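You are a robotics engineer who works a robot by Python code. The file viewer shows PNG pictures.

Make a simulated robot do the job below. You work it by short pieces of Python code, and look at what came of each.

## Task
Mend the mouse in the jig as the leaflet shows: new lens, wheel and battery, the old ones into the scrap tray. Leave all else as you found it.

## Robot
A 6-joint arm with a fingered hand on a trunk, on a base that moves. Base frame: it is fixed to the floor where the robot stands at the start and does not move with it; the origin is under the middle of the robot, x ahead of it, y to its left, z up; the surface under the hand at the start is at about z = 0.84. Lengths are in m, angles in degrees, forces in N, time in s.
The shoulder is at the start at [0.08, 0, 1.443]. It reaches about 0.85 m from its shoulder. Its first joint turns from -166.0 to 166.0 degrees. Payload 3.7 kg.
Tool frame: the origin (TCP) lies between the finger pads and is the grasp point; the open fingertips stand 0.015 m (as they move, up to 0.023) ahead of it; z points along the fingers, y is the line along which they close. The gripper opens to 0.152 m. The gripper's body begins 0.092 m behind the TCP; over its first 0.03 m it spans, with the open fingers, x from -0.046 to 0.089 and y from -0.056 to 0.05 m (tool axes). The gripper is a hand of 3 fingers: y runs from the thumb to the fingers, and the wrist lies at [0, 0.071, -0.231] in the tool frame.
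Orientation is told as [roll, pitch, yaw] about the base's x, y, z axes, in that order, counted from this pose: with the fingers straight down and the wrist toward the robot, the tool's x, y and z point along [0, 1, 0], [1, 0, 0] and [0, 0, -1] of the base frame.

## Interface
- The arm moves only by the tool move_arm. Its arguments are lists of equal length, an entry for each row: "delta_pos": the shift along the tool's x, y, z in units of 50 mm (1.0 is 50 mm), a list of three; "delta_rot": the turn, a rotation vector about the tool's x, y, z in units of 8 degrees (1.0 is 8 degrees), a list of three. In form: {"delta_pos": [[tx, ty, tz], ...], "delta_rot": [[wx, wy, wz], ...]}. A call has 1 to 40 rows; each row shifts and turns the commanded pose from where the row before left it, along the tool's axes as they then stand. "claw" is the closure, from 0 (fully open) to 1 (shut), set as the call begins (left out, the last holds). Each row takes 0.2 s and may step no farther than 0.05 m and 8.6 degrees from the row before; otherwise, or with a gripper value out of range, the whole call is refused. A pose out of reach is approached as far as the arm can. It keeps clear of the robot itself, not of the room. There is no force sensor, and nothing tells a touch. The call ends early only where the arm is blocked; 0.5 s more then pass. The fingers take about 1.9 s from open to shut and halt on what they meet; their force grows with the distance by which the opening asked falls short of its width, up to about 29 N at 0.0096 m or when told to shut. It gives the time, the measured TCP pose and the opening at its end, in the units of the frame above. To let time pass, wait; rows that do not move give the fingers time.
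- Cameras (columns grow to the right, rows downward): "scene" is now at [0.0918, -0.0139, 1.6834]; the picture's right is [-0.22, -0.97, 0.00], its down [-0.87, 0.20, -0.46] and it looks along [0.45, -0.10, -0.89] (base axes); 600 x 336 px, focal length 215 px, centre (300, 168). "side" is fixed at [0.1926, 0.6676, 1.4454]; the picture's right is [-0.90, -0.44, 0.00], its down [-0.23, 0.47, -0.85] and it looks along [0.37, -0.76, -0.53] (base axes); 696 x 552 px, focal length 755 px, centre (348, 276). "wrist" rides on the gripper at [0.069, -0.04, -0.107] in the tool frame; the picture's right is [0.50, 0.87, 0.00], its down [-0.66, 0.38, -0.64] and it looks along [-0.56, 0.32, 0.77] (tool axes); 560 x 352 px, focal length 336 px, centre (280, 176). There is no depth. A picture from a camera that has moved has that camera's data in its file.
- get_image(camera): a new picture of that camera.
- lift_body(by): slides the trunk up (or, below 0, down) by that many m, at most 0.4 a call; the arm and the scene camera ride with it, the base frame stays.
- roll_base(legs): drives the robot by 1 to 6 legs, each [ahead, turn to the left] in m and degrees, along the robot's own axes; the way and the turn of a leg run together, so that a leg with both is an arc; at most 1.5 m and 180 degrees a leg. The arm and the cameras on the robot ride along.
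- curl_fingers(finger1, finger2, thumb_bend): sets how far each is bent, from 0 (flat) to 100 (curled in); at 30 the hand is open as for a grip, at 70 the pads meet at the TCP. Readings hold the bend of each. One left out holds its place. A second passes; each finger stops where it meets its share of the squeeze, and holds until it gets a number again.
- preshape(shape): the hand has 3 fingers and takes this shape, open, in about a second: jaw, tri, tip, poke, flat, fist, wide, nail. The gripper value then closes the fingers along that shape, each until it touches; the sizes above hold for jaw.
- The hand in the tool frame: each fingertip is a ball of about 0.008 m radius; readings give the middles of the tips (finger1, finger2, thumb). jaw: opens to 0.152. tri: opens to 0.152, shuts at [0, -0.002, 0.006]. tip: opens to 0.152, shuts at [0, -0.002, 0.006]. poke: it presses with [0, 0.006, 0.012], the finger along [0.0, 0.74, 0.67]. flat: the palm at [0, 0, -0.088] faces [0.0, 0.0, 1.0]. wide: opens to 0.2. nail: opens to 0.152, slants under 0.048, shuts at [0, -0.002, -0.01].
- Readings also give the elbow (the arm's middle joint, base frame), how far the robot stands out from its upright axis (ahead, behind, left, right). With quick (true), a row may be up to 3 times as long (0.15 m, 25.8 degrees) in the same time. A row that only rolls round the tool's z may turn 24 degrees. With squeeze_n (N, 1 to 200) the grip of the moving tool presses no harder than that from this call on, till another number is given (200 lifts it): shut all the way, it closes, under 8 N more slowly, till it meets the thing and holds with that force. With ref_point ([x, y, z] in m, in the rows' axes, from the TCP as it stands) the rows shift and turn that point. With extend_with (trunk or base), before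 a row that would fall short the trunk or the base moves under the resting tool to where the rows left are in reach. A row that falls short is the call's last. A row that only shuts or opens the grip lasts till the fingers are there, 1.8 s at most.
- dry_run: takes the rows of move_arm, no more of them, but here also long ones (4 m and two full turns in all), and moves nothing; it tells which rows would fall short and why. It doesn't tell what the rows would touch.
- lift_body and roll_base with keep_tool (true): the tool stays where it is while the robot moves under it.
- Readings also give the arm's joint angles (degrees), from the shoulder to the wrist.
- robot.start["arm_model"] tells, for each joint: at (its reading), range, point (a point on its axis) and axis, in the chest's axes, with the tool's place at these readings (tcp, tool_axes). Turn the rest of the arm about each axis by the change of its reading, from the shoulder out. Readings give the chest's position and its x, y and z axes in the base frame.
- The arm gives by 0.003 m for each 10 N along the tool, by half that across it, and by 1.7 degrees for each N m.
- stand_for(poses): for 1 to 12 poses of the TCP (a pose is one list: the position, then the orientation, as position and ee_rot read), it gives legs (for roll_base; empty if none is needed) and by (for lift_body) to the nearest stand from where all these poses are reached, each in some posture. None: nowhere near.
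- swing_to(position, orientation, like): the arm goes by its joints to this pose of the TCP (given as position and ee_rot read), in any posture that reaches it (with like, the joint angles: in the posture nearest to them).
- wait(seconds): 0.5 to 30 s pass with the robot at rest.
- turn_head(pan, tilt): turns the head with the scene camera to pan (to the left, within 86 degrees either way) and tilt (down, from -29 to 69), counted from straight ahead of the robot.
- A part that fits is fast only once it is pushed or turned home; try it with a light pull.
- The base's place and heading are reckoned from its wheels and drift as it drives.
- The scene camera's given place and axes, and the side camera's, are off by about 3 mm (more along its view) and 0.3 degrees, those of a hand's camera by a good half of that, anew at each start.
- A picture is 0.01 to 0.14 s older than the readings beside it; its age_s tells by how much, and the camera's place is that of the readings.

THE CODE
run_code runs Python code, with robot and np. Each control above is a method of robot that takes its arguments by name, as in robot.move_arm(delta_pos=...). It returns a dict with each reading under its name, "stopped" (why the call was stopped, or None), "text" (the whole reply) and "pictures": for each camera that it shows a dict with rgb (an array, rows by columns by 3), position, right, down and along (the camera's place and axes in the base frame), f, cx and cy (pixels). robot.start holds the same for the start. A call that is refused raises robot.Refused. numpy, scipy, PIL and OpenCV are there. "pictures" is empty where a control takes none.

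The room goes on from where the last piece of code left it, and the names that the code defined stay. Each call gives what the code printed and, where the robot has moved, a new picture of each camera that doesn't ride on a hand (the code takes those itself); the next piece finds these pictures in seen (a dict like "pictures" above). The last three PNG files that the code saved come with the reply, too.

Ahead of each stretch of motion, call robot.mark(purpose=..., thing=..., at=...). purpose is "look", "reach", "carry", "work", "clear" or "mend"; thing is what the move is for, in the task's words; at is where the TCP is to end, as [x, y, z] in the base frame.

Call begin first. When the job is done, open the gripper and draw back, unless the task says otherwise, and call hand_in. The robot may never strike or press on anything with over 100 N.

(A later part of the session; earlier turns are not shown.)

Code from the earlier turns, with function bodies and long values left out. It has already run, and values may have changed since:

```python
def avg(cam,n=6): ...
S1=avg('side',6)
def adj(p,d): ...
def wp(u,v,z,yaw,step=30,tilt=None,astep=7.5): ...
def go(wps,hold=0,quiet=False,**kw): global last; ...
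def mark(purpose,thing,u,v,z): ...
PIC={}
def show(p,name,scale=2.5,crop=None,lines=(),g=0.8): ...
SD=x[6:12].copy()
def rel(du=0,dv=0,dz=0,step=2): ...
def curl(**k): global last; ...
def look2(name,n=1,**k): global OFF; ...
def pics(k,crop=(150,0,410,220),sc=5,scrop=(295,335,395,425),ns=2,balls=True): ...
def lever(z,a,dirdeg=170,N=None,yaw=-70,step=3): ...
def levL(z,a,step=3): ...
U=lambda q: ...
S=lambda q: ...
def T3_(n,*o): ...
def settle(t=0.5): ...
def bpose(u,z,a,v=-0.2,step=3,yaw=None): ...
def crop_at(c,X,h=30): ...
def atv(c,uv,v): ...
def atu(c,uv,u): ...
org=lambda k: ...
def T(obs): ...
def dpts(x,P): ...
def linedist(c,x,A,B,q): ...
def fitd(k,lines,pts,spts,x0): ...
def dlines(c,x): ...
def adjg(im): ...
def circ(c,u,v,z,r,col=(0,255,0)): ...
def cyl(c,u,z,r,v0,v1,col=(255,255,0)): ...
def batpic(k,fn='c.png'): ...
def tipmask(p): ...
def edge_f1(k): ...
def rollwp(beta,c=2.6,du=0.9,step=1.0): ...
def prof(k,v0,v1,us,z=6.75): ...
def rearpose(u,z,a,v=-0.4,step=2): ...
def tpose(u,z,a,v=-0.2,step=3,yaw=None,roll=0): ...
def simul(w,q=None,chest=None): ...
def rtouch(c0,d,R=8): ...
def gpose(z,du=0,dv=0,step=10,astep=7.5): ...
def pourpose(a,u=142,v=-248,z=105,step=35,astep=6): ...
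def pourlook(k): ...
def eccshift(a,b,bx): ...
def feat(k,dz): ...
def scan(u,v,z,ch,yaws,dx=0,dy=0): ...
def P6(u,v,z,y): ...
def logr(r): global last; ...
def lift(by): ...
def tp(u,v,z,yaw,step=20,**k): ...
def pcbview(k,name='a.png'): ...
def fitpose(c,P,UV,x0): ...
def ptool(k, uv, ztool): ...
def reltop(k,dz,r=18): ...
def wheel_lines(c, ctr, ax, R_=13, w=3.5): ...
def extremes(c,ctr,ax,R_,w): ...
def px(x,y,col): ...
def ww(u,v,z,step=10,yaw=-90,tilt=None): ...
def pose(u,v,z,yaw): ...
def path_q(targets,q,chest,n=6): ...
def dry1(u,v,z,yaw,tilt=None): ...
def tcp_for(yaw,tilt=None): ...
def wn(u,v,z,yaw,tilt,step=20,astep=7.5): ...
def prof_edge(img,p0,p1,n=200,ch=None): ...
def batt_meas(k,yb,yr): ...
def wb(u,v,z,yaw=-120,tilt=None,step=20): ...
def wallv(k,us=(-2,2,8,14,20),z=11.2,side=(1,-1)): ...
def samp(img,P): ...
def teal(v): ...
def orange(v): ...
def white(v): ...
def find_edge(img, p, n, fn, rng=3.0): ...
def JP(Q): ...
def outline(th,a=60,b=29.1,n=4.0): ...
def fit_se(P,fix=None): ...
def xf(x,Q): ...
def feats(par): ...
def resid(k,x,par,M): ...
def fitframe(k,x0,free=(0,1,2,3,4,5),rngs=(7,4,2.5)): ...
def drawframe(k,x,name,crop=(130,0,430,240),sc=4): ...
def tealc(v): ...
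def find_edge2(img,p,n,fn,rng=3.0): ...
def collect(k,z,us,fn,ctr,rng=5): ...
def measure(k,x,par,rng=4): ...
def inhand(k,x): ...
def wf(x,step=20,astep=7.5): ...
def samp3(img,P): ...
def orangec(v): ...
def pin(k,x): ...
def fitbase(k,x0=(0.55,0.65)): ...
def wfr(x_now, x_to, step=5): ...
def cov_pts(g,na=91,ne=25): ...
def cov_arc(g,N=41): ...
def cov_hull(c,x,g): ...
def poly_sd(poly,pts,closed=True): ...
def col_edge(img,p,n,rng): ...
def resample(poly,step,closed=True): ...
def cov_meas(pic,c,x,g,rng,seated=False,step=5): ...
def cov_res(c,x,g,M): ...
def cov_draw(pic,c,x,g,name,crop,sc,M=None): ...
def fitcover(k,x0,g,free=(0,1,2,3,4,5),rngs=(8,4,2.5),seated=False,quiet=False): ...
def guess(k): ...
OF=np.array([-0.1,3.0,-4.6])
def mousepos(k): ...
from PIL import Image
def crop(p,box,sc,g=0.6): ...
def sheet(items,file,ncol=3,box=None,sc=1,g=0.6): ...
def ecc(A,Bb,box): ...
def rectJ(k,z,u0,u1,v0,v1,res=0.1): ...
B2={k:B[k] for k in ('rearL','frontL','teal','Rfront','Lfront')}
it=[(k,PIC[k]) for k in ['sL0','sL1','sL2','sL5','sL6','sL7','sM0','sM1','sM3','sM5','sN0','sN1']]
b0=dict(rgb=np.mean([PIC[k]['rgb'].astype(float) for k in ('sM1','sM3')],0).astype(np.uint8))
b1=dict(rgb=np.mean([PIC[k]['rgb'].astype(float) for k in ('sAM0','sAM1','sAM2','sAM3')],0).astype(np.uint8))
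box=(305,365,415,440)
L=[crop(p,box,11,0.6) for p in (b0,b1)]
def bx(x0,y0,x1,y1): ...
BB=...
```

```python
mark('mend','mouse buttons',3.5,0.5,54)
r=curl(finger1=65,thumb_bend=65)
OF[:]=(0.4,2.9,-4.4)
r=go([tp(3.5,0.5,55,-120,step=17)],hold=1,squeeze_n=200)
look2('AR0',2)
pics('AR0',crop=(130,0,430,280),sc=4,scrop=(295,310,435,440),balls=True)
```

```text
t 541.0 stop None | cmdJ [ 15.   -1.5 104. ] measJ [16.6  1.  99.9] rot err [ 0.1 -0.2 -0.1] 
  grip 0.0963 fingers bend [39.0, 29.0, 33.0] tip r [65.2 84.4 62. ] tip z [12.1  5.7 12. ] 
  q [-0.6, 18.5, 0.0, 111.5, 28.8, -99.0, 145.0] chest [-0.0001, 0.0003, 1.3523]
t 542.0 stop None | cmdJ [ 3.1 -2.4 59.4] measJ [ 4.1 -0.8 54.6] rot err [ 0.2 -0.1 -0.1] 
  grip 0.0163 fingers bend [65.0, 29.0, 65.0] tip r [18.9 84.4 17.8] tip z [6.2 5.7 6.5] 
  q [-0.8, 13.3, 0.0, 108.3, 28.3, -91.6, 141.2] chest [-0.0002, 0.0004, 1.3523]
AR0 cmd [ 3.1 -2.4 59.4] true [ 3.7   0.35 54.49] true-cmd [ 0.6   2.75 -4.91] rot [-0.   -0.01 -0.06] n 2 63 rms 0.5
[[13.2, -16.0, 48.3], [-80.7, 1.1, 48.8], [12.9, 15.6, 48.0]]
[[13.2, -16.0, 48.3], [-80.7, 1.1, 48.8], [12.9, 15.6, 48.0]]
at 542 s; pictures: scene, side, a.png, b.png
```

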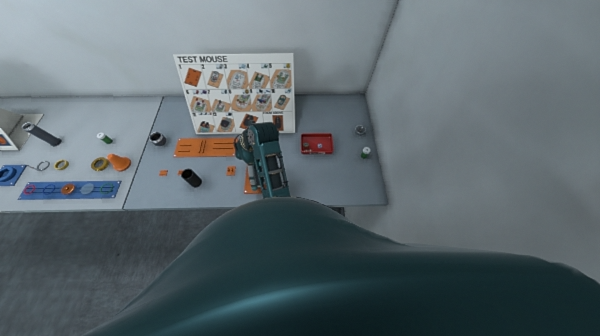

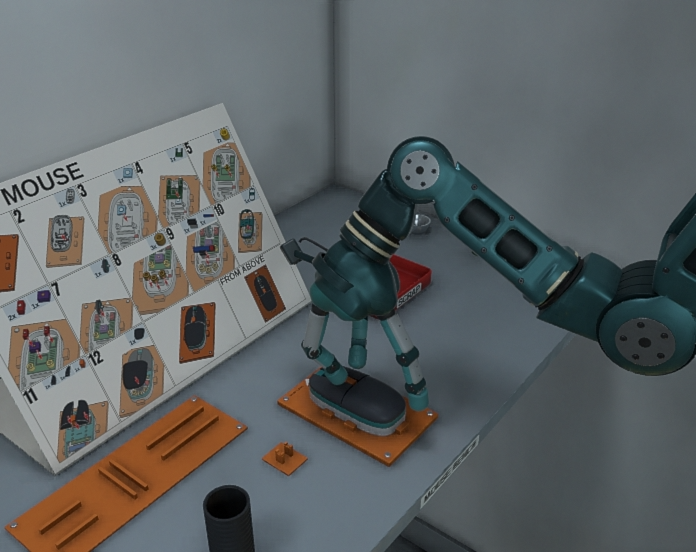

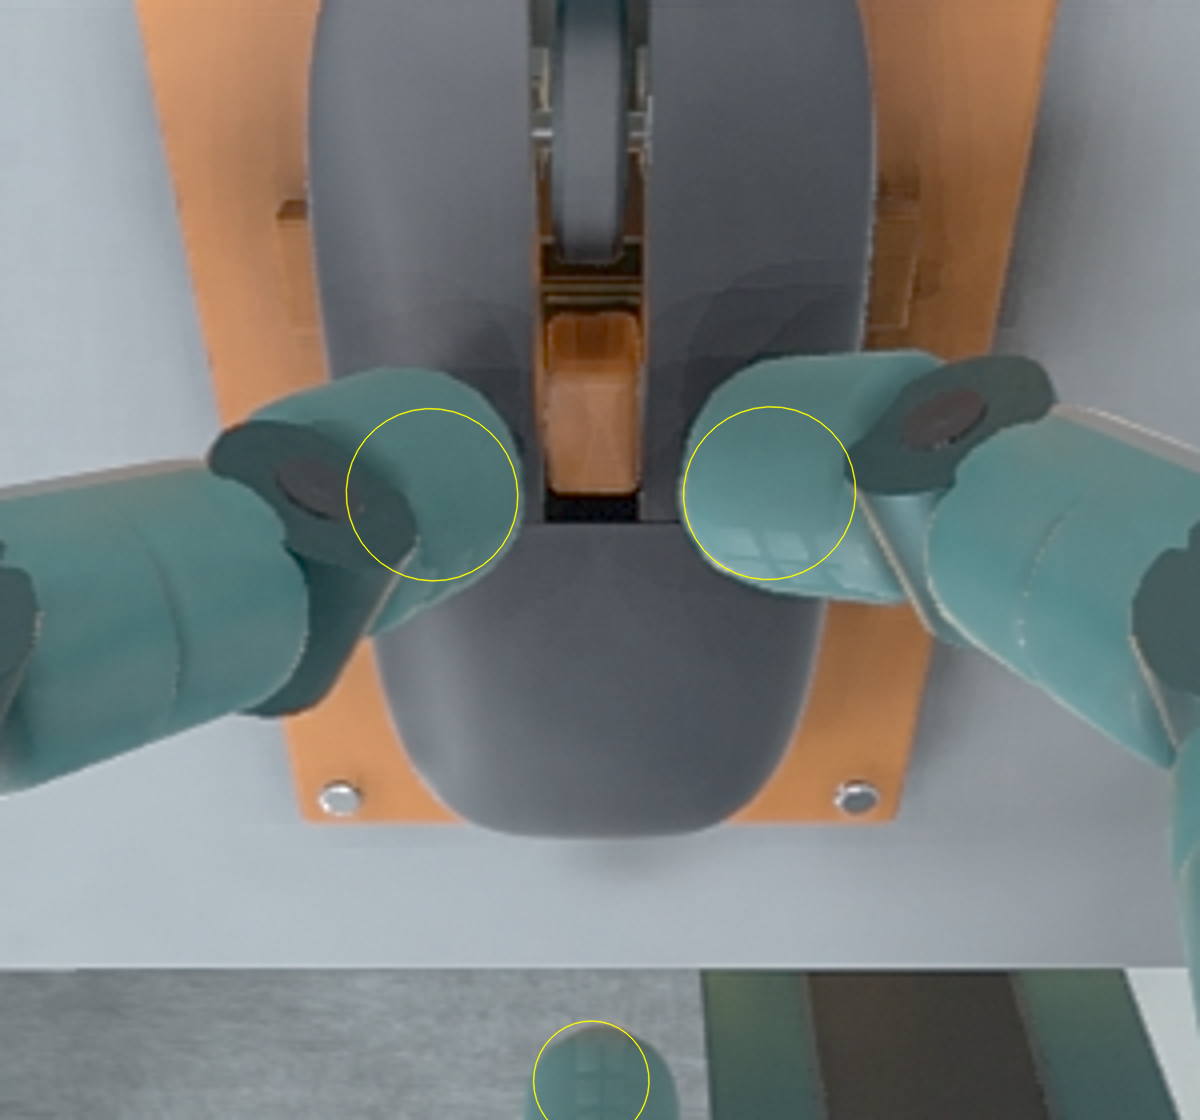

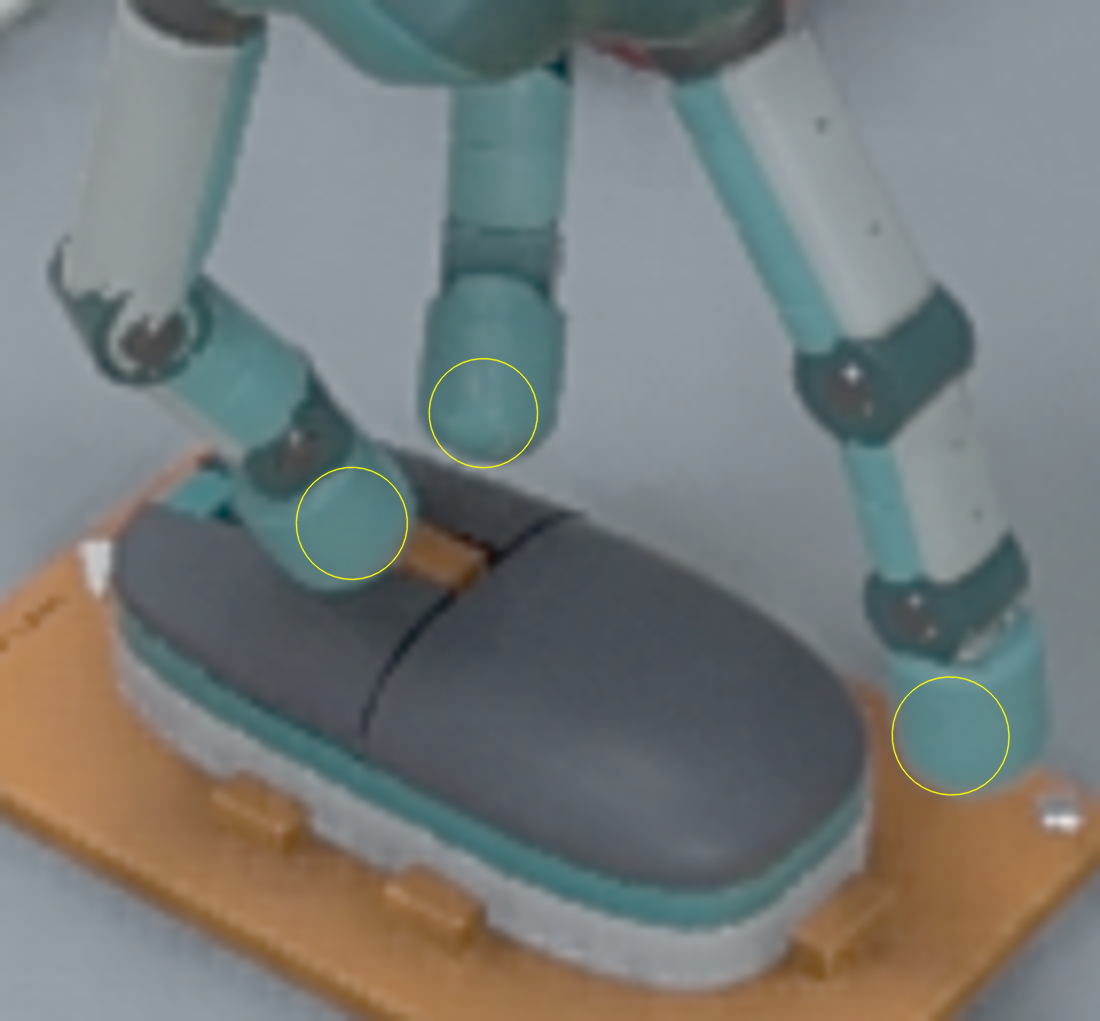

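```python
mark('work','mouse buttons',2.2,0.9,46.5)
r=go([rel(-1.5,0.6,-5.5,3),rel(0,0,-5.0,1.3)],hold=1)
look2('AR1',2)
pics('AR1',crop=(130,0,430,280),sc=4,scrop=(295,330,415,440),balls=False)
```

```text
t 543.1 stop None | cmdJ [ 3.1 -2.4 54.4] measJ [ 4.  -1.8 51.3] rot err [ 0.1 -0.2 -0.1] 
  grip 0.0161 fingers bend [65.0, 29.0, 65.0] tip r [18.9 84.4 17.8] tip z [6.2 5.7 6.5] 
  q [-0.9, 12.9, 0.0, 107.8, 28.3, -90.7, 140.7] chest [-0.0001, 0.0003, 1.3523]
AR1 cmd [ 3.1 -2.4 54.4] true [ 3.6   0.47 49.9 ] true-cmd [ 0.5   2.87 -4.5 ] rot [-0.01 -0.04 -0.09] n 2 66 rms 0.58
[[13.1, -15.9, 43.7], [-80.8, 1.3, 44.1], [12.8, 15.7, 43.4]]
[[13.1, -15.9, 43.7], [-80.8, 1.3, 44.1], [12.8, 15.7, 43.4]]
at 543 s; pictures: scene, side, a.png, b.png
```

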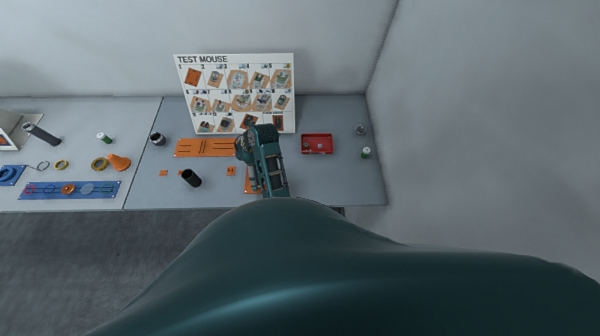

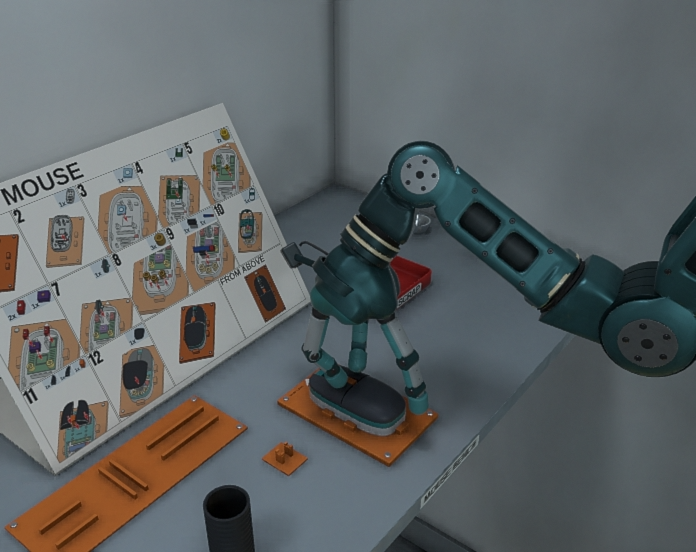

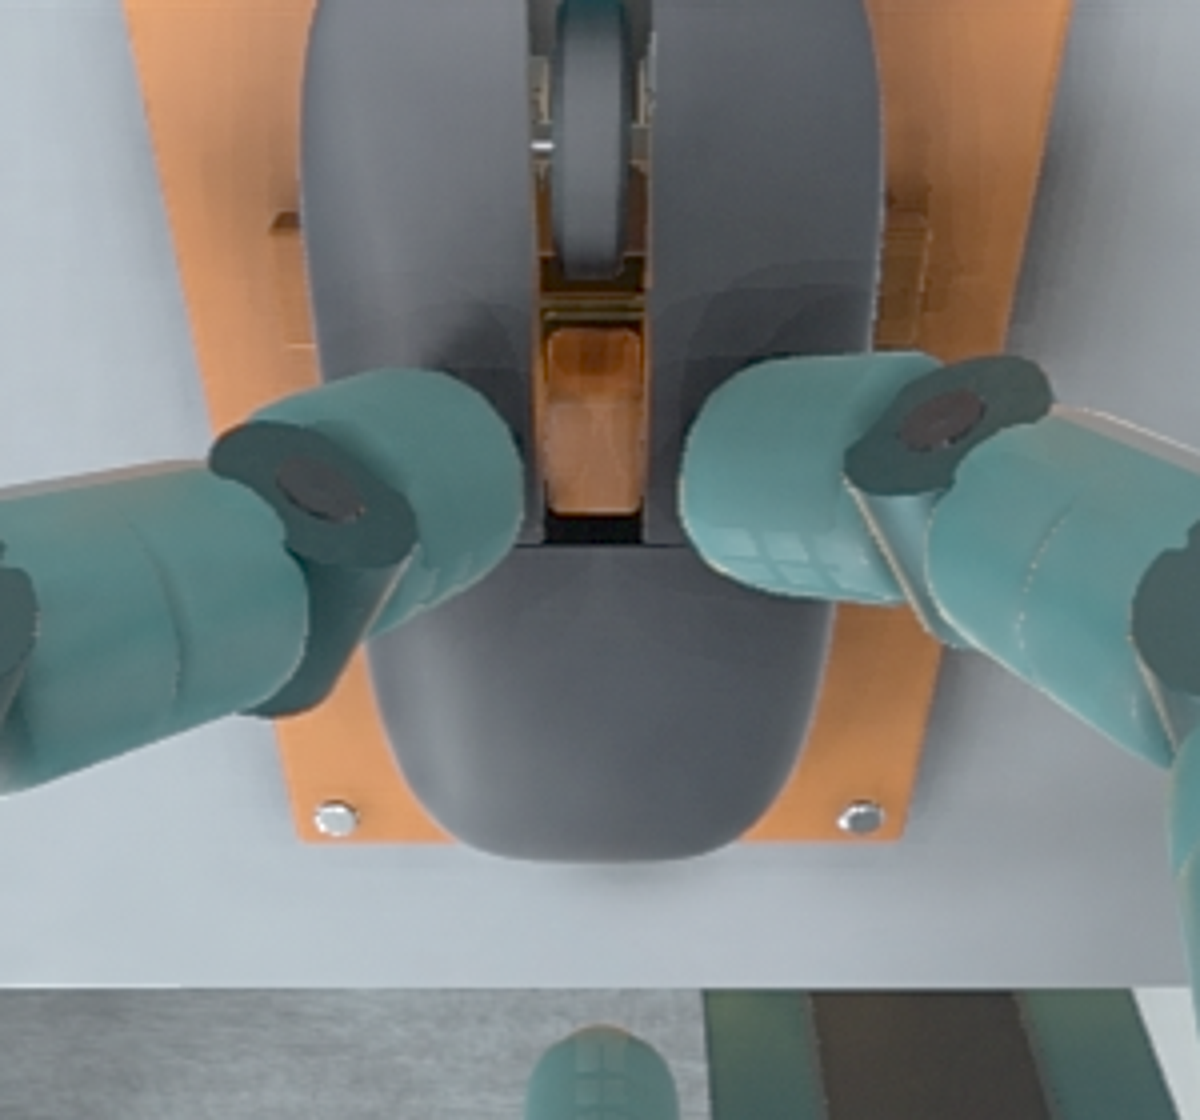

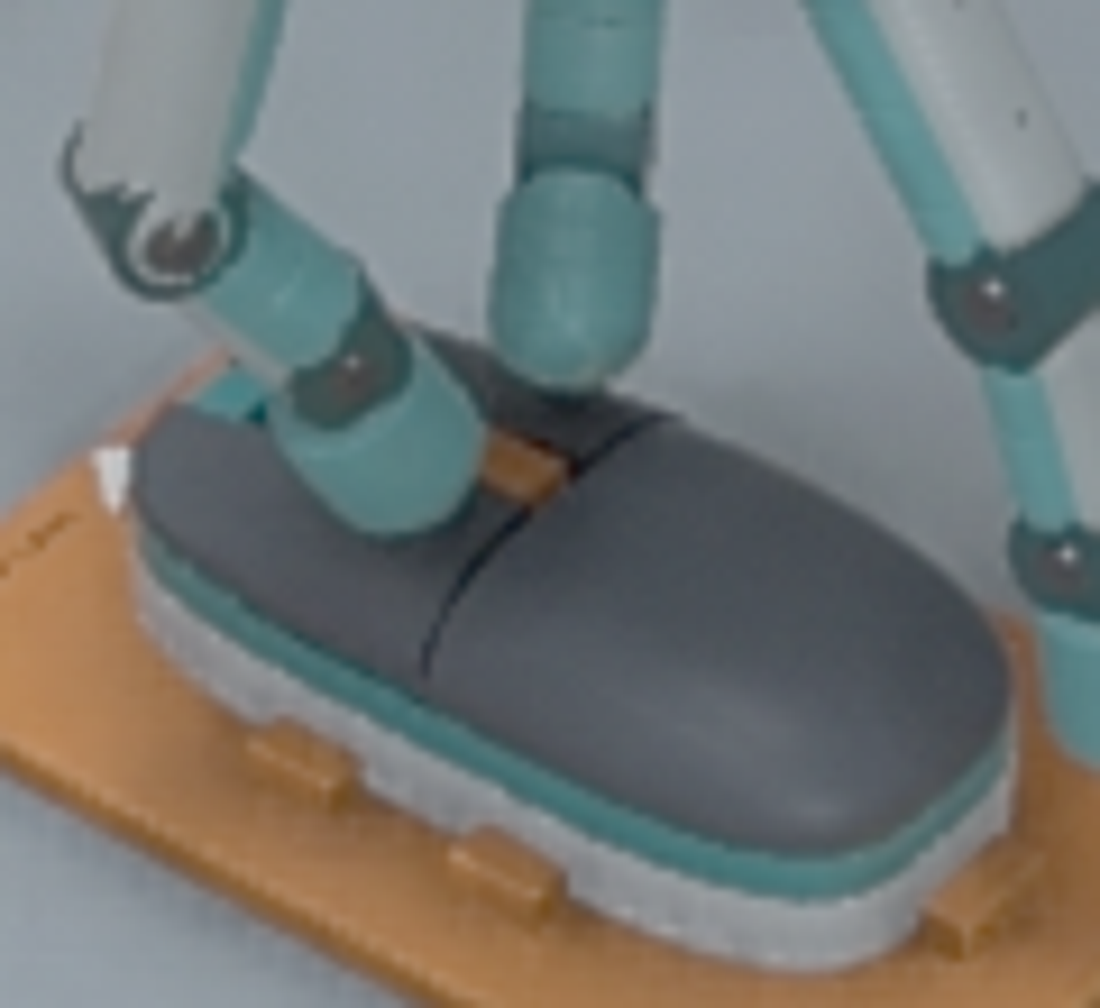

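```python
r=go([rel(-1.0,0.4,-2.0,2.5),rel(-1.0,0.4,-6.5,1.5)],hold=1)
look2('AR2',2)
pics('AR2',crop=(130,0,430,280),sc=4,scrop=(295,330,415,440),balls=False)
```

```text
t 544.6 stop None | cmdJ [ 2.1 -2.  47.9] measJ [ 4.1 -0.1 46.9] rot err [ 0.2 -0.4 -0.1] 
  grip 0.0155 fingers bend [65.0, 29.0, 65.0] tip r [18.2 84.4 17.8] tip z [6.6 5.7 6.5] 
  q [-1.0, 12.5, 0.0, 107.3, 28.3, -89.8, 140.3] chest [-0.0004, 0.0013, 1.3523]
AR2 cmd [ 2.1 -2.  47.9] true [ 3.74  0.55 46.29] true-cmd [ 1.64  2.55 -1.61] rot [-0.   -0.13 -0.08] n 2 65 rms 0.59
[[12.0, -15.7, 39.7], [-80.6, 1.3, 40.4], [12.9, 15.8, 39.8]]
[[12.0, -15.7, 39.7], [-80.6, 1.3, 40.4], [12.9, 15.8, 39.8]]
at 545 s; pictures: scene, side, a.png, b.png
```

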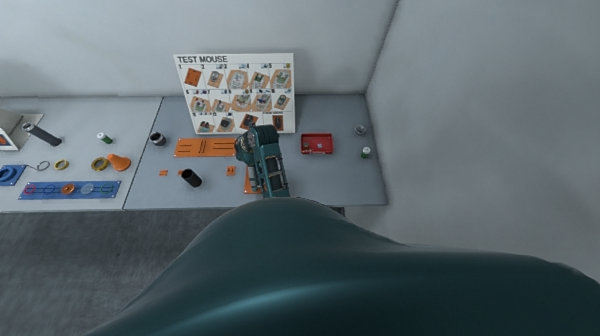

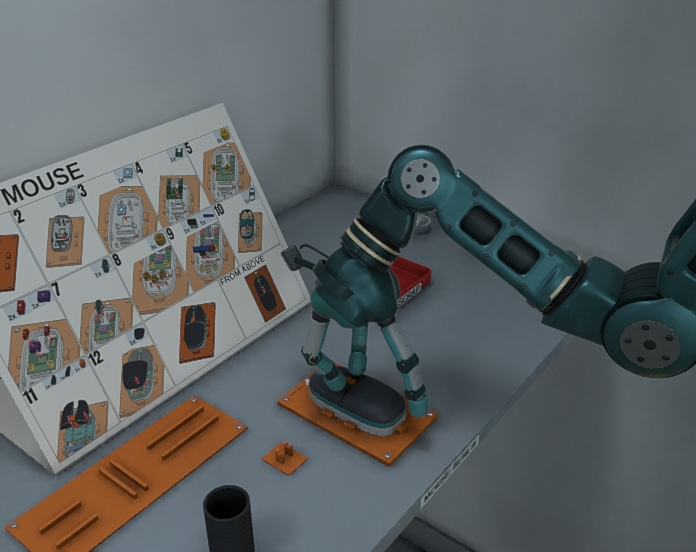

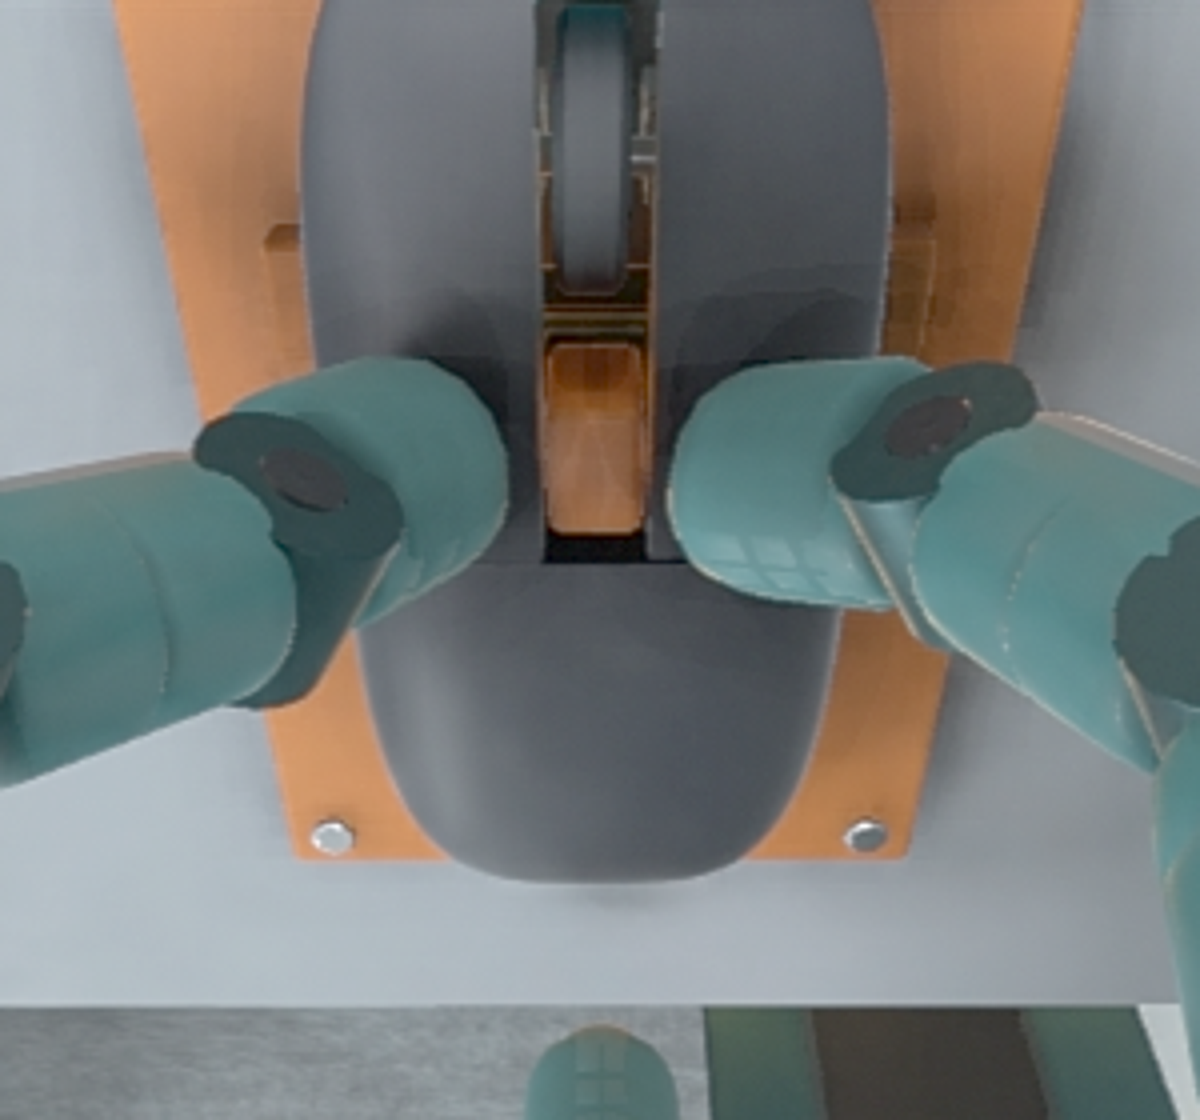

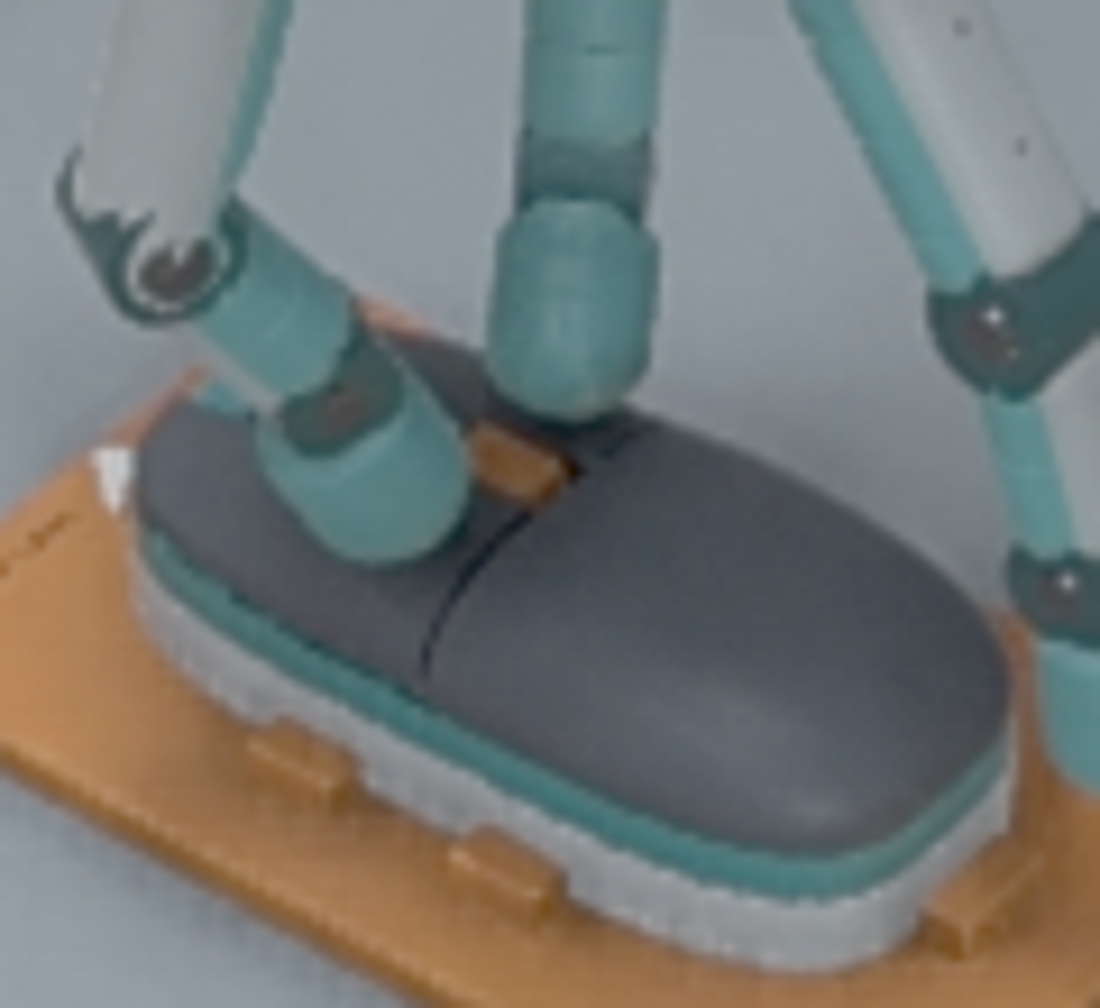

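```python
r=go([rel(0,0,-2.2,1.1)],hold=1)
look2('AR3',2)
pics('AR3',crop=(130,0,430,280),sc=4,scrop=(295,330,415,440),balls=False,ns=4)
```

```text
t 546.1 stop None | cmdJ [ 2.1 -2.  45.7] measJ [ 5.  -1.9 45.2] rot err [-0.1 -0.8 -0.2] 
  grip 0.0147 fingers bend [65.0, 29.0, 64.0] tip r [15.8 84.4 18.1] tip z [6.9 5.7 4.7] 
  q [-1.0, 12.6, 0.0, 107.2, 27.8, -89.6, 140.1] chest [-0.001, -0.0004, 1.3526]
AR3 cmd [ 2.1 -2.  45.7] true [ 5.26 -1.16 46.33] true-cmd [3.16 0.84 0.63] rot [-0.04 -0.43 -0.17] n 2 65 rms 0.58
[[13.5, -14.7, 39.5], [-79.1, -0.2, 40.0], [14.6, 14.3, 41.7]]
[[13.5, -14.7, 39.5], [-79.1, -0.2, 40.0], [14.6, 14.3, 41.7]]
at 546 s; pictures: scene, side, a.png, b.png
```

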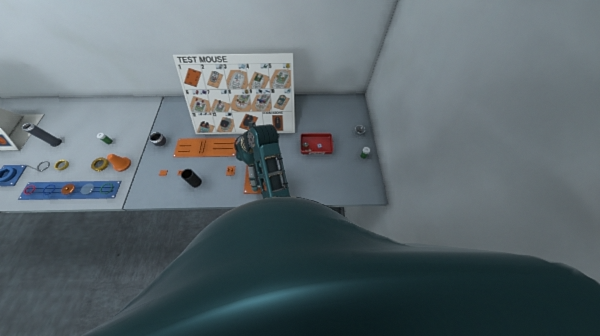

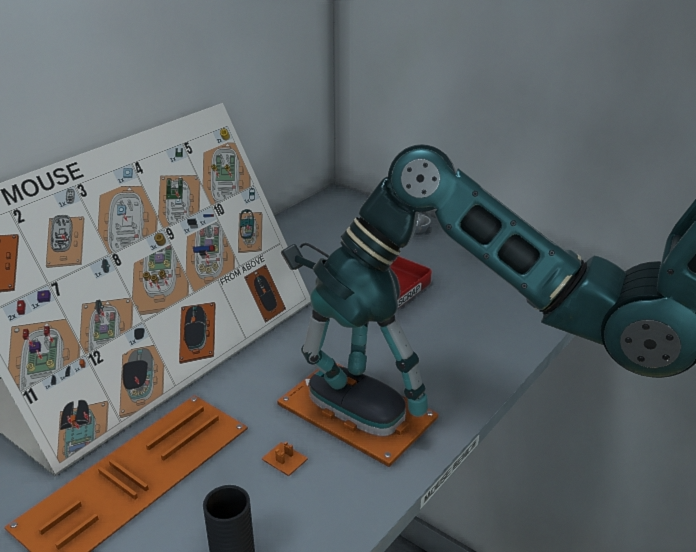

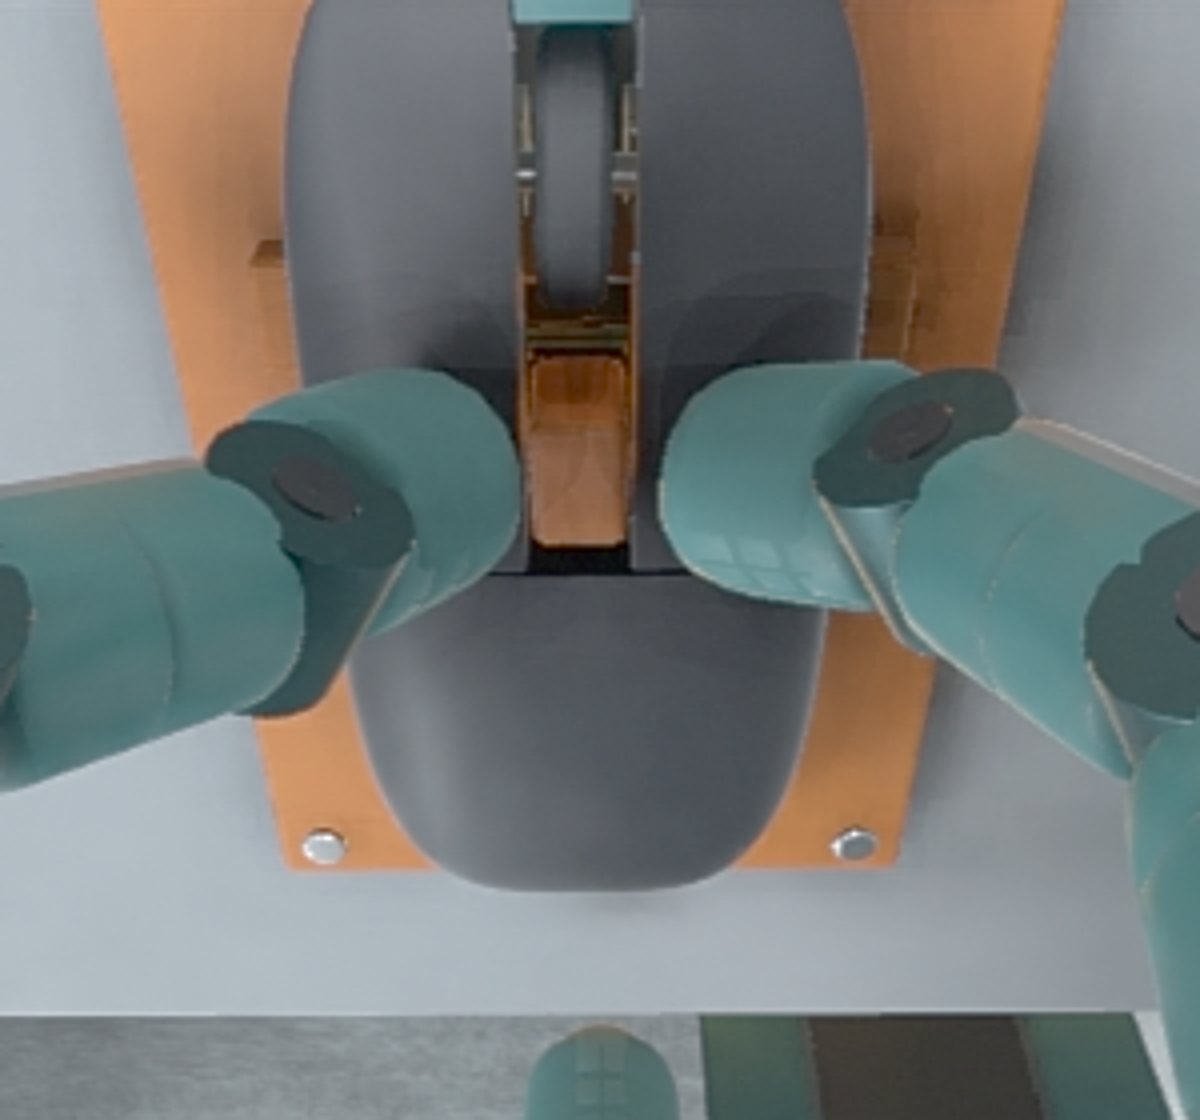

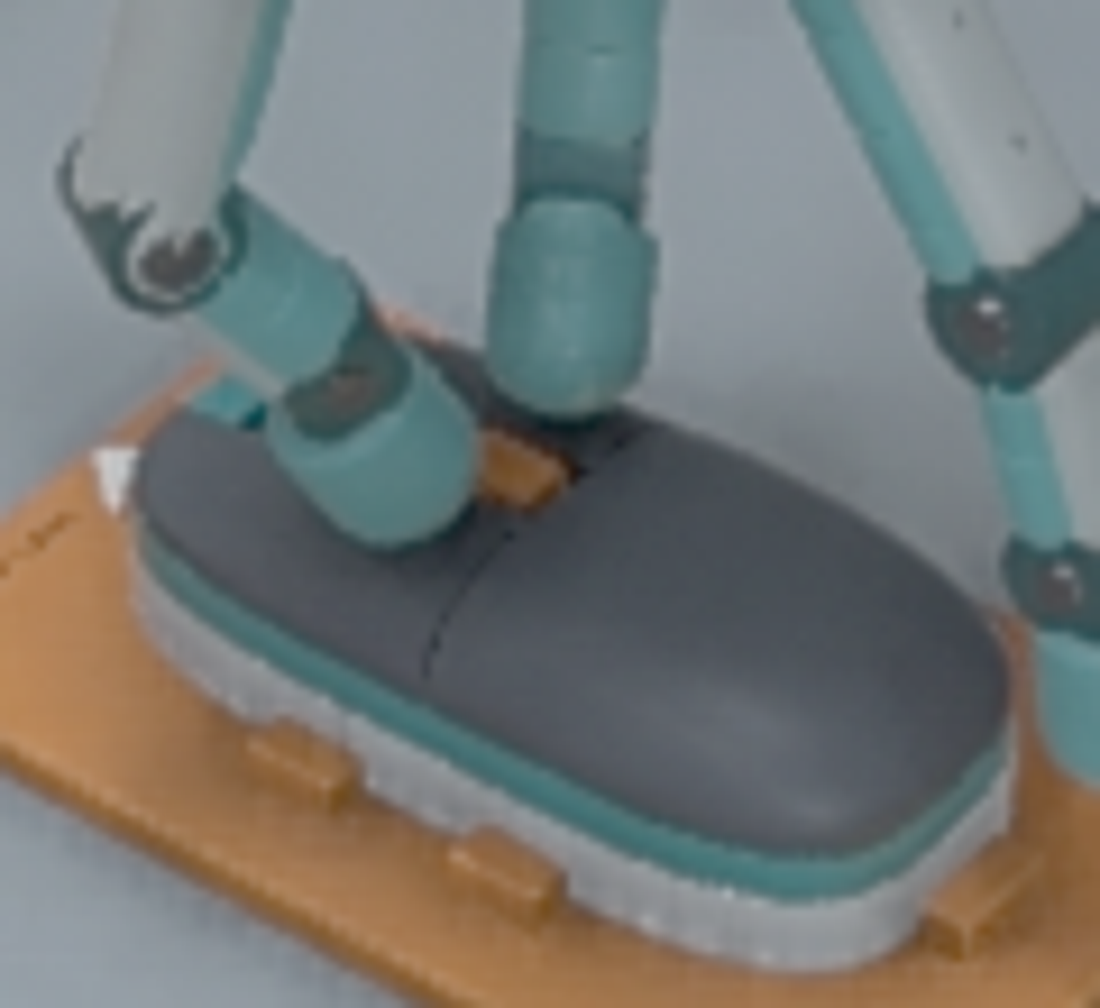

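```python
mark('clear','mouse buttons',15,1.3,100)
r=go([rel(0,0,8,4),rel(2,0,24,16)])
r=go([wp(15,-1.5,104,-120,step=20)],hold=2,claw=0.0)
look2('AR4',4)
s=adj(avg('side',12),SD);PIC['sAR4']=s
box=(305,358,415,440)
L=[crop(p,box,10,0.5) for p in (S1,s)]
for im in L:
    for x in range(0,im.shape[1],100): im[::3,x]=(255,255,0)
    for y in range(0,im.shape[0],100): im[y,::3]=(255,255,0)
Image.fromarray(np.vstack(L)).save('b.png')
show(PIC['AR4'],'a.png',4,(130,0,430,280),(),0.6)
B2['orange']=(342,374,360,388);B2['covrear']=(392,395,410,425)
print('S1->now',{k:ecc(S1,s,b) for k,b in B2.items()})
```

```text
t 547.4 stop None | cmdJ [ 4.1 -2.  69.7] measJ [ 5.3  0.1 65.4] rot err [ 0.3 -0.2 -0.1] 
  grip 0.0155 fingers bend [65.0, 29.0, 65.0] tip r [18.1 84.4 17.2] tip z [6.  5.7 6.1] 
  q [-0.9, 14.1, 0.0, 109.7, 28.3, -93.4, 142.2] chest [-0.0008, 0.0002, 1.3517]
t 548.6 stop None | cmdJ [ 15.   -1.5 104. ] measJ [ 16.4   0.1 100. ] rot err [ 0.2 -0.1 -0.1] 
  grip 0.1397 tip bend [31.0, 31.0, 34.0] tip r [82.8 83.  80.9] tip z [5.5 7.1 6.9] 
  q [-0.5, 18.5, 0.0, 111.3, 28.9, -98.9, 144.8] chest [-0.0008, 0.0002, 1.3517]
AR4 cmd [ 15.   -1.5 104. ] true [15.63  1.   99.25] true-cmd [ 0.63  2.5  -4.75] rot [-0.    0.01 -0.05] n 2 101 rms 0.47
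[[57.5, -70.5, 93.7], [-67.4, 1.9, 92.2], [56.0, 71.1, 92.3]]
[[57.5, -70.5, 93.7], [-67.4, 1.9, 92.2], [56.0, 71.1, 92.3]]
S1->now {'rearL': [-0.15, 0.31], 'frontL': [-0.18, 0.4], 'teal': [-0.22, 0.52], 'Rfront': [-0.28, 0.52], 'Lfront': [0.03, 0.07], 'orange': [0.04, 0.32], 'covrear': [0.07, -0.04]}
at 549 s; pictures: scene, side, b.png, a.png
```

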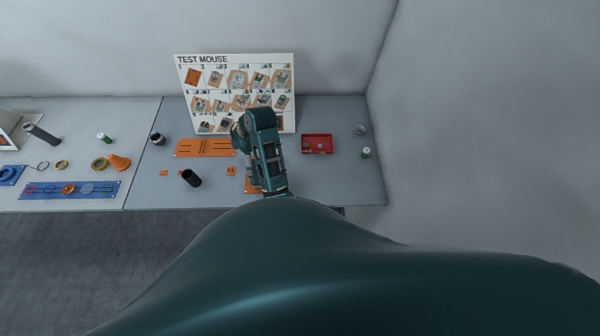

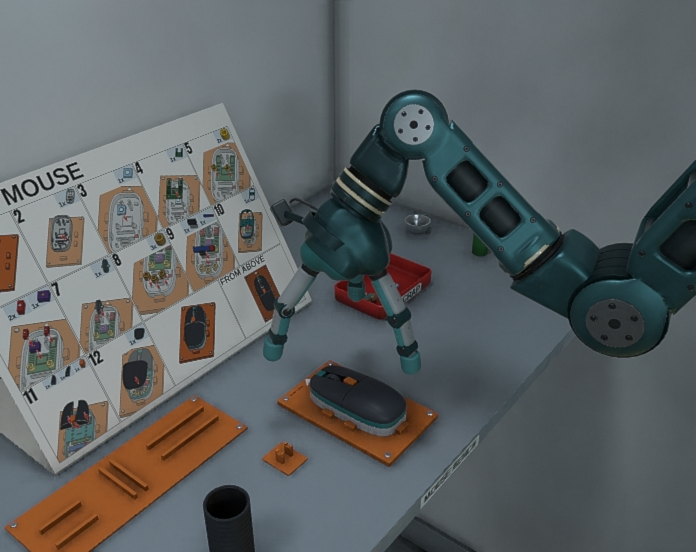

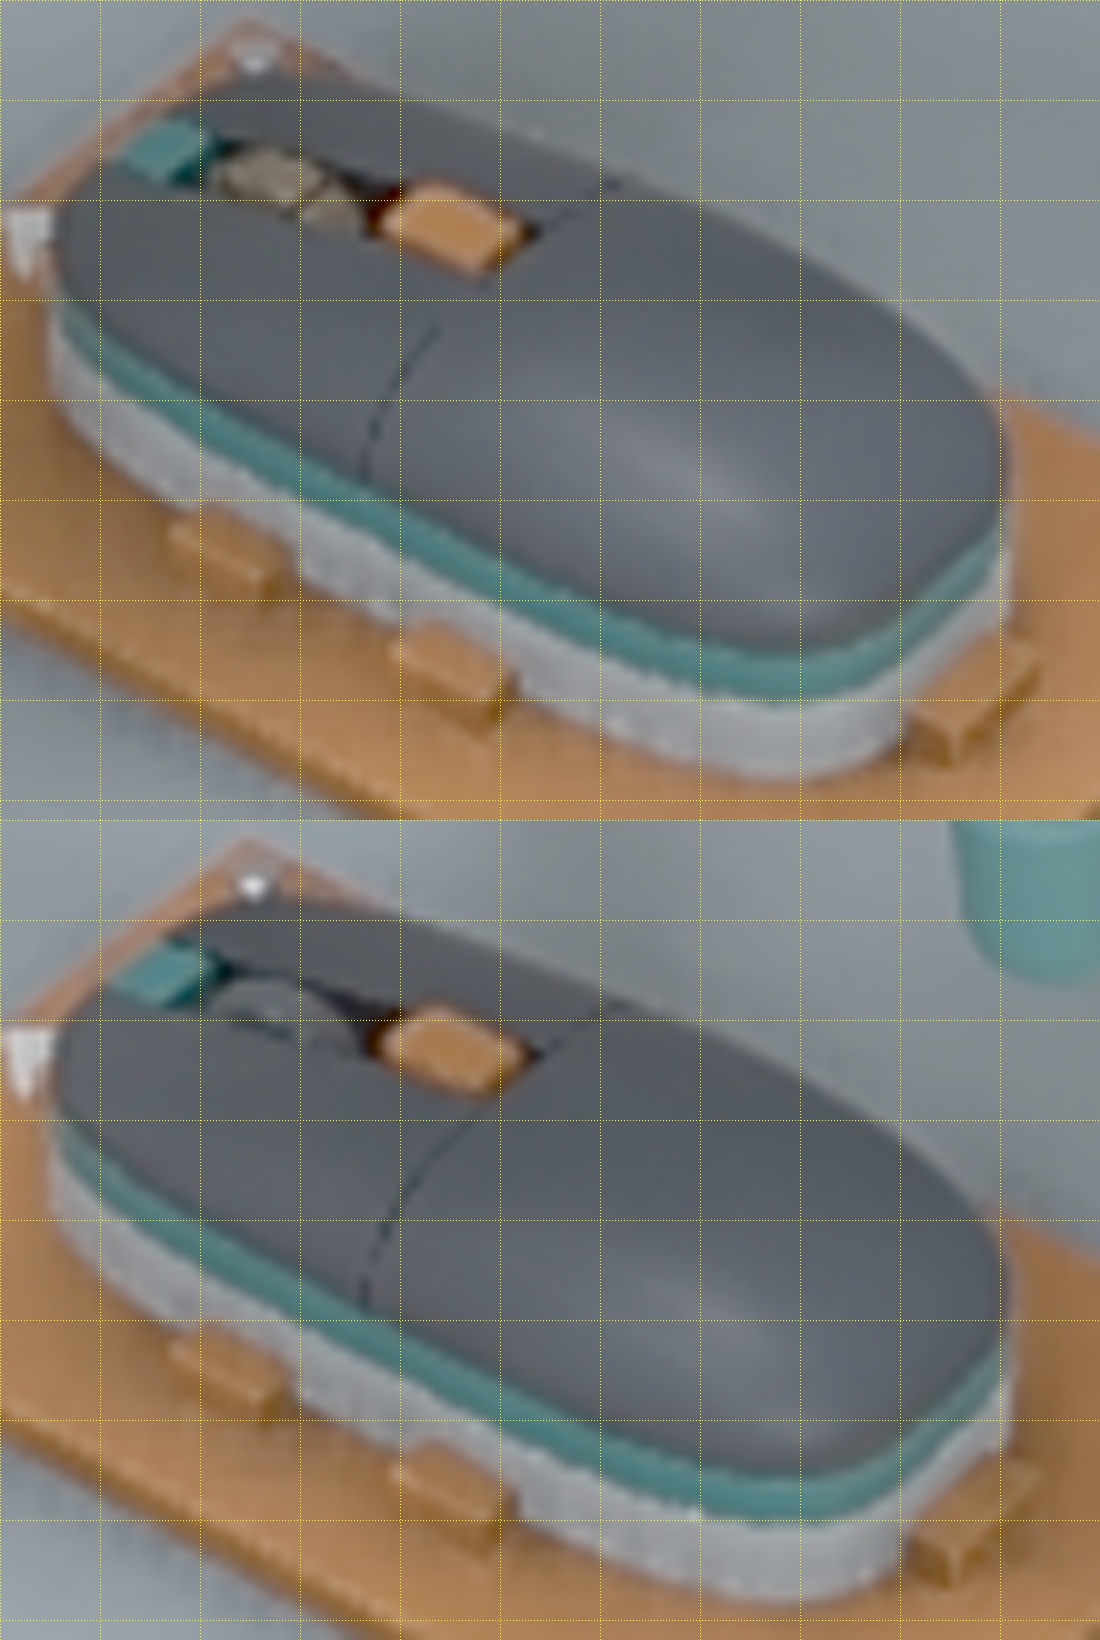

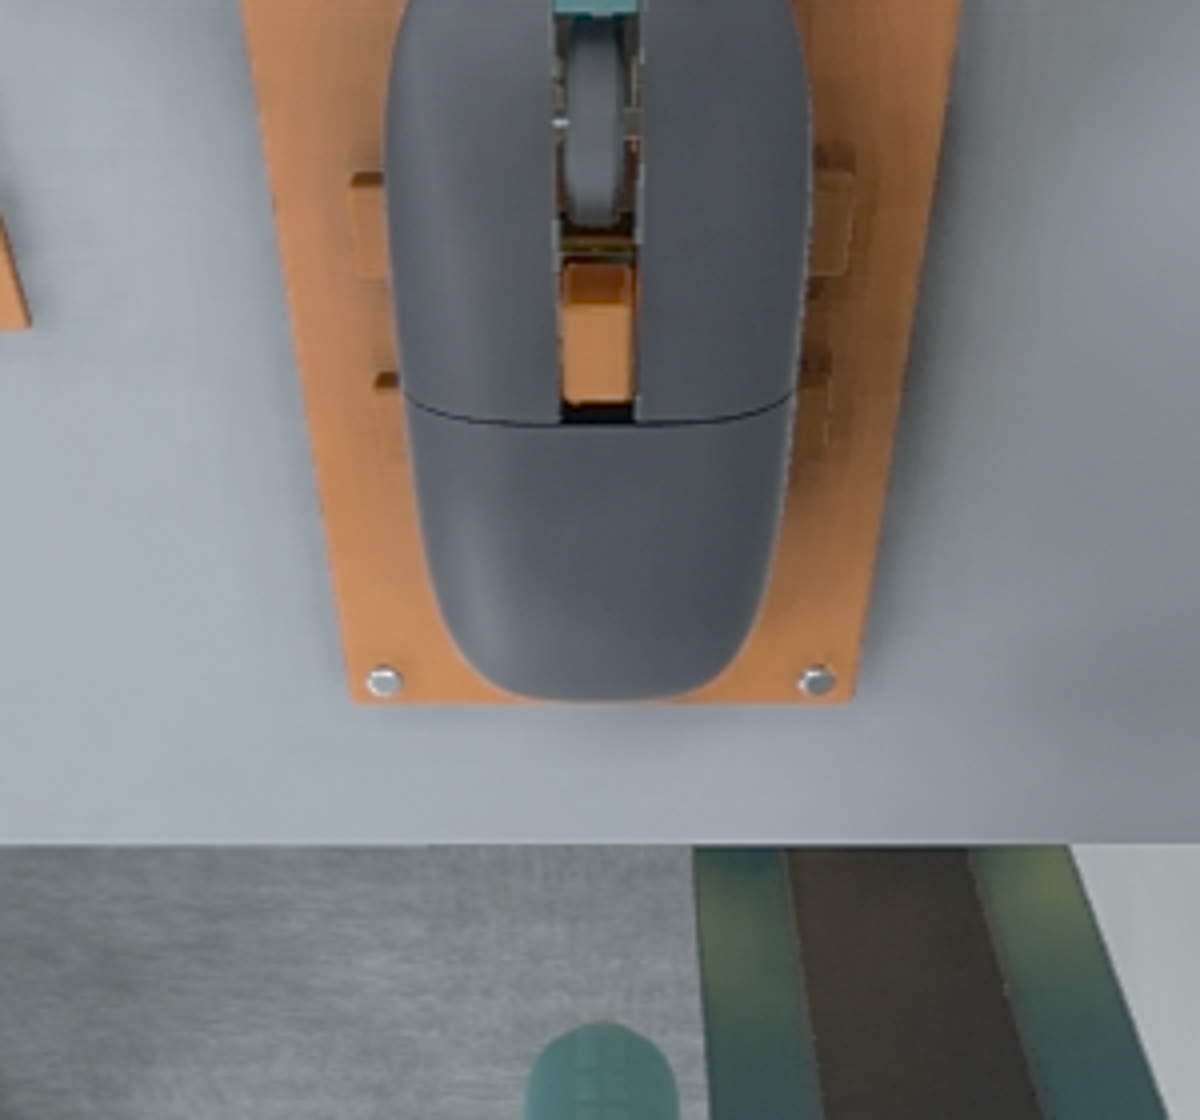

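```python
mark('clear','mouse',15,1.0,190)
r=lift(0.09)
s=avg('side',8);c=avg('scene',8)
Image.fromarray(np.hstack([crop(p0_side,(0,90,600,552),1.4,0.7),crop(s,(0,90,600,552),1.4,0.7)])).save('a.png')
Image.fromarray(np.vstack([crop(p0_scene,(0,30,420,230),3,0.7),crop(c,(0,30,420,230),3,0.7)])).save('b.png')
Image.fromarray(crop(s,(325,240,445,330),9,0.6)).save('c.png')
```

```text
clock: 550.4
position: [0.4929, 0.0558, 1.0407]
ee_rot: [0.0, 0.2, -131.8]
grip_width: 0.1512
shape: tip
bend: [30.0, 30.0, 31.0]
fingertips: [[0.0722, 0.0418, 0.0063], [-0.0733, 0.0422, 0.007], [0.00
t 550.4 stop None | cmdJ [ 15.   -1.5 194. ] measJ [ 16.4  -0.7 190.7] rot err [ 0.2 -0.1 -0.1] 
  grip 0.1512 tip bend [30.0, 30.0, 31.0] tip r [83.4 84.6 84.5] tip z [6.3 7.  5.3] 
  q [-0.6, 18.2, 0.0, 111.1, 28.8, -98.4, 144.7] chest [-0.0, 0.0002, 1.4441]
at 550 s; pictures: scene, side, a.png, b.png, c.png
```

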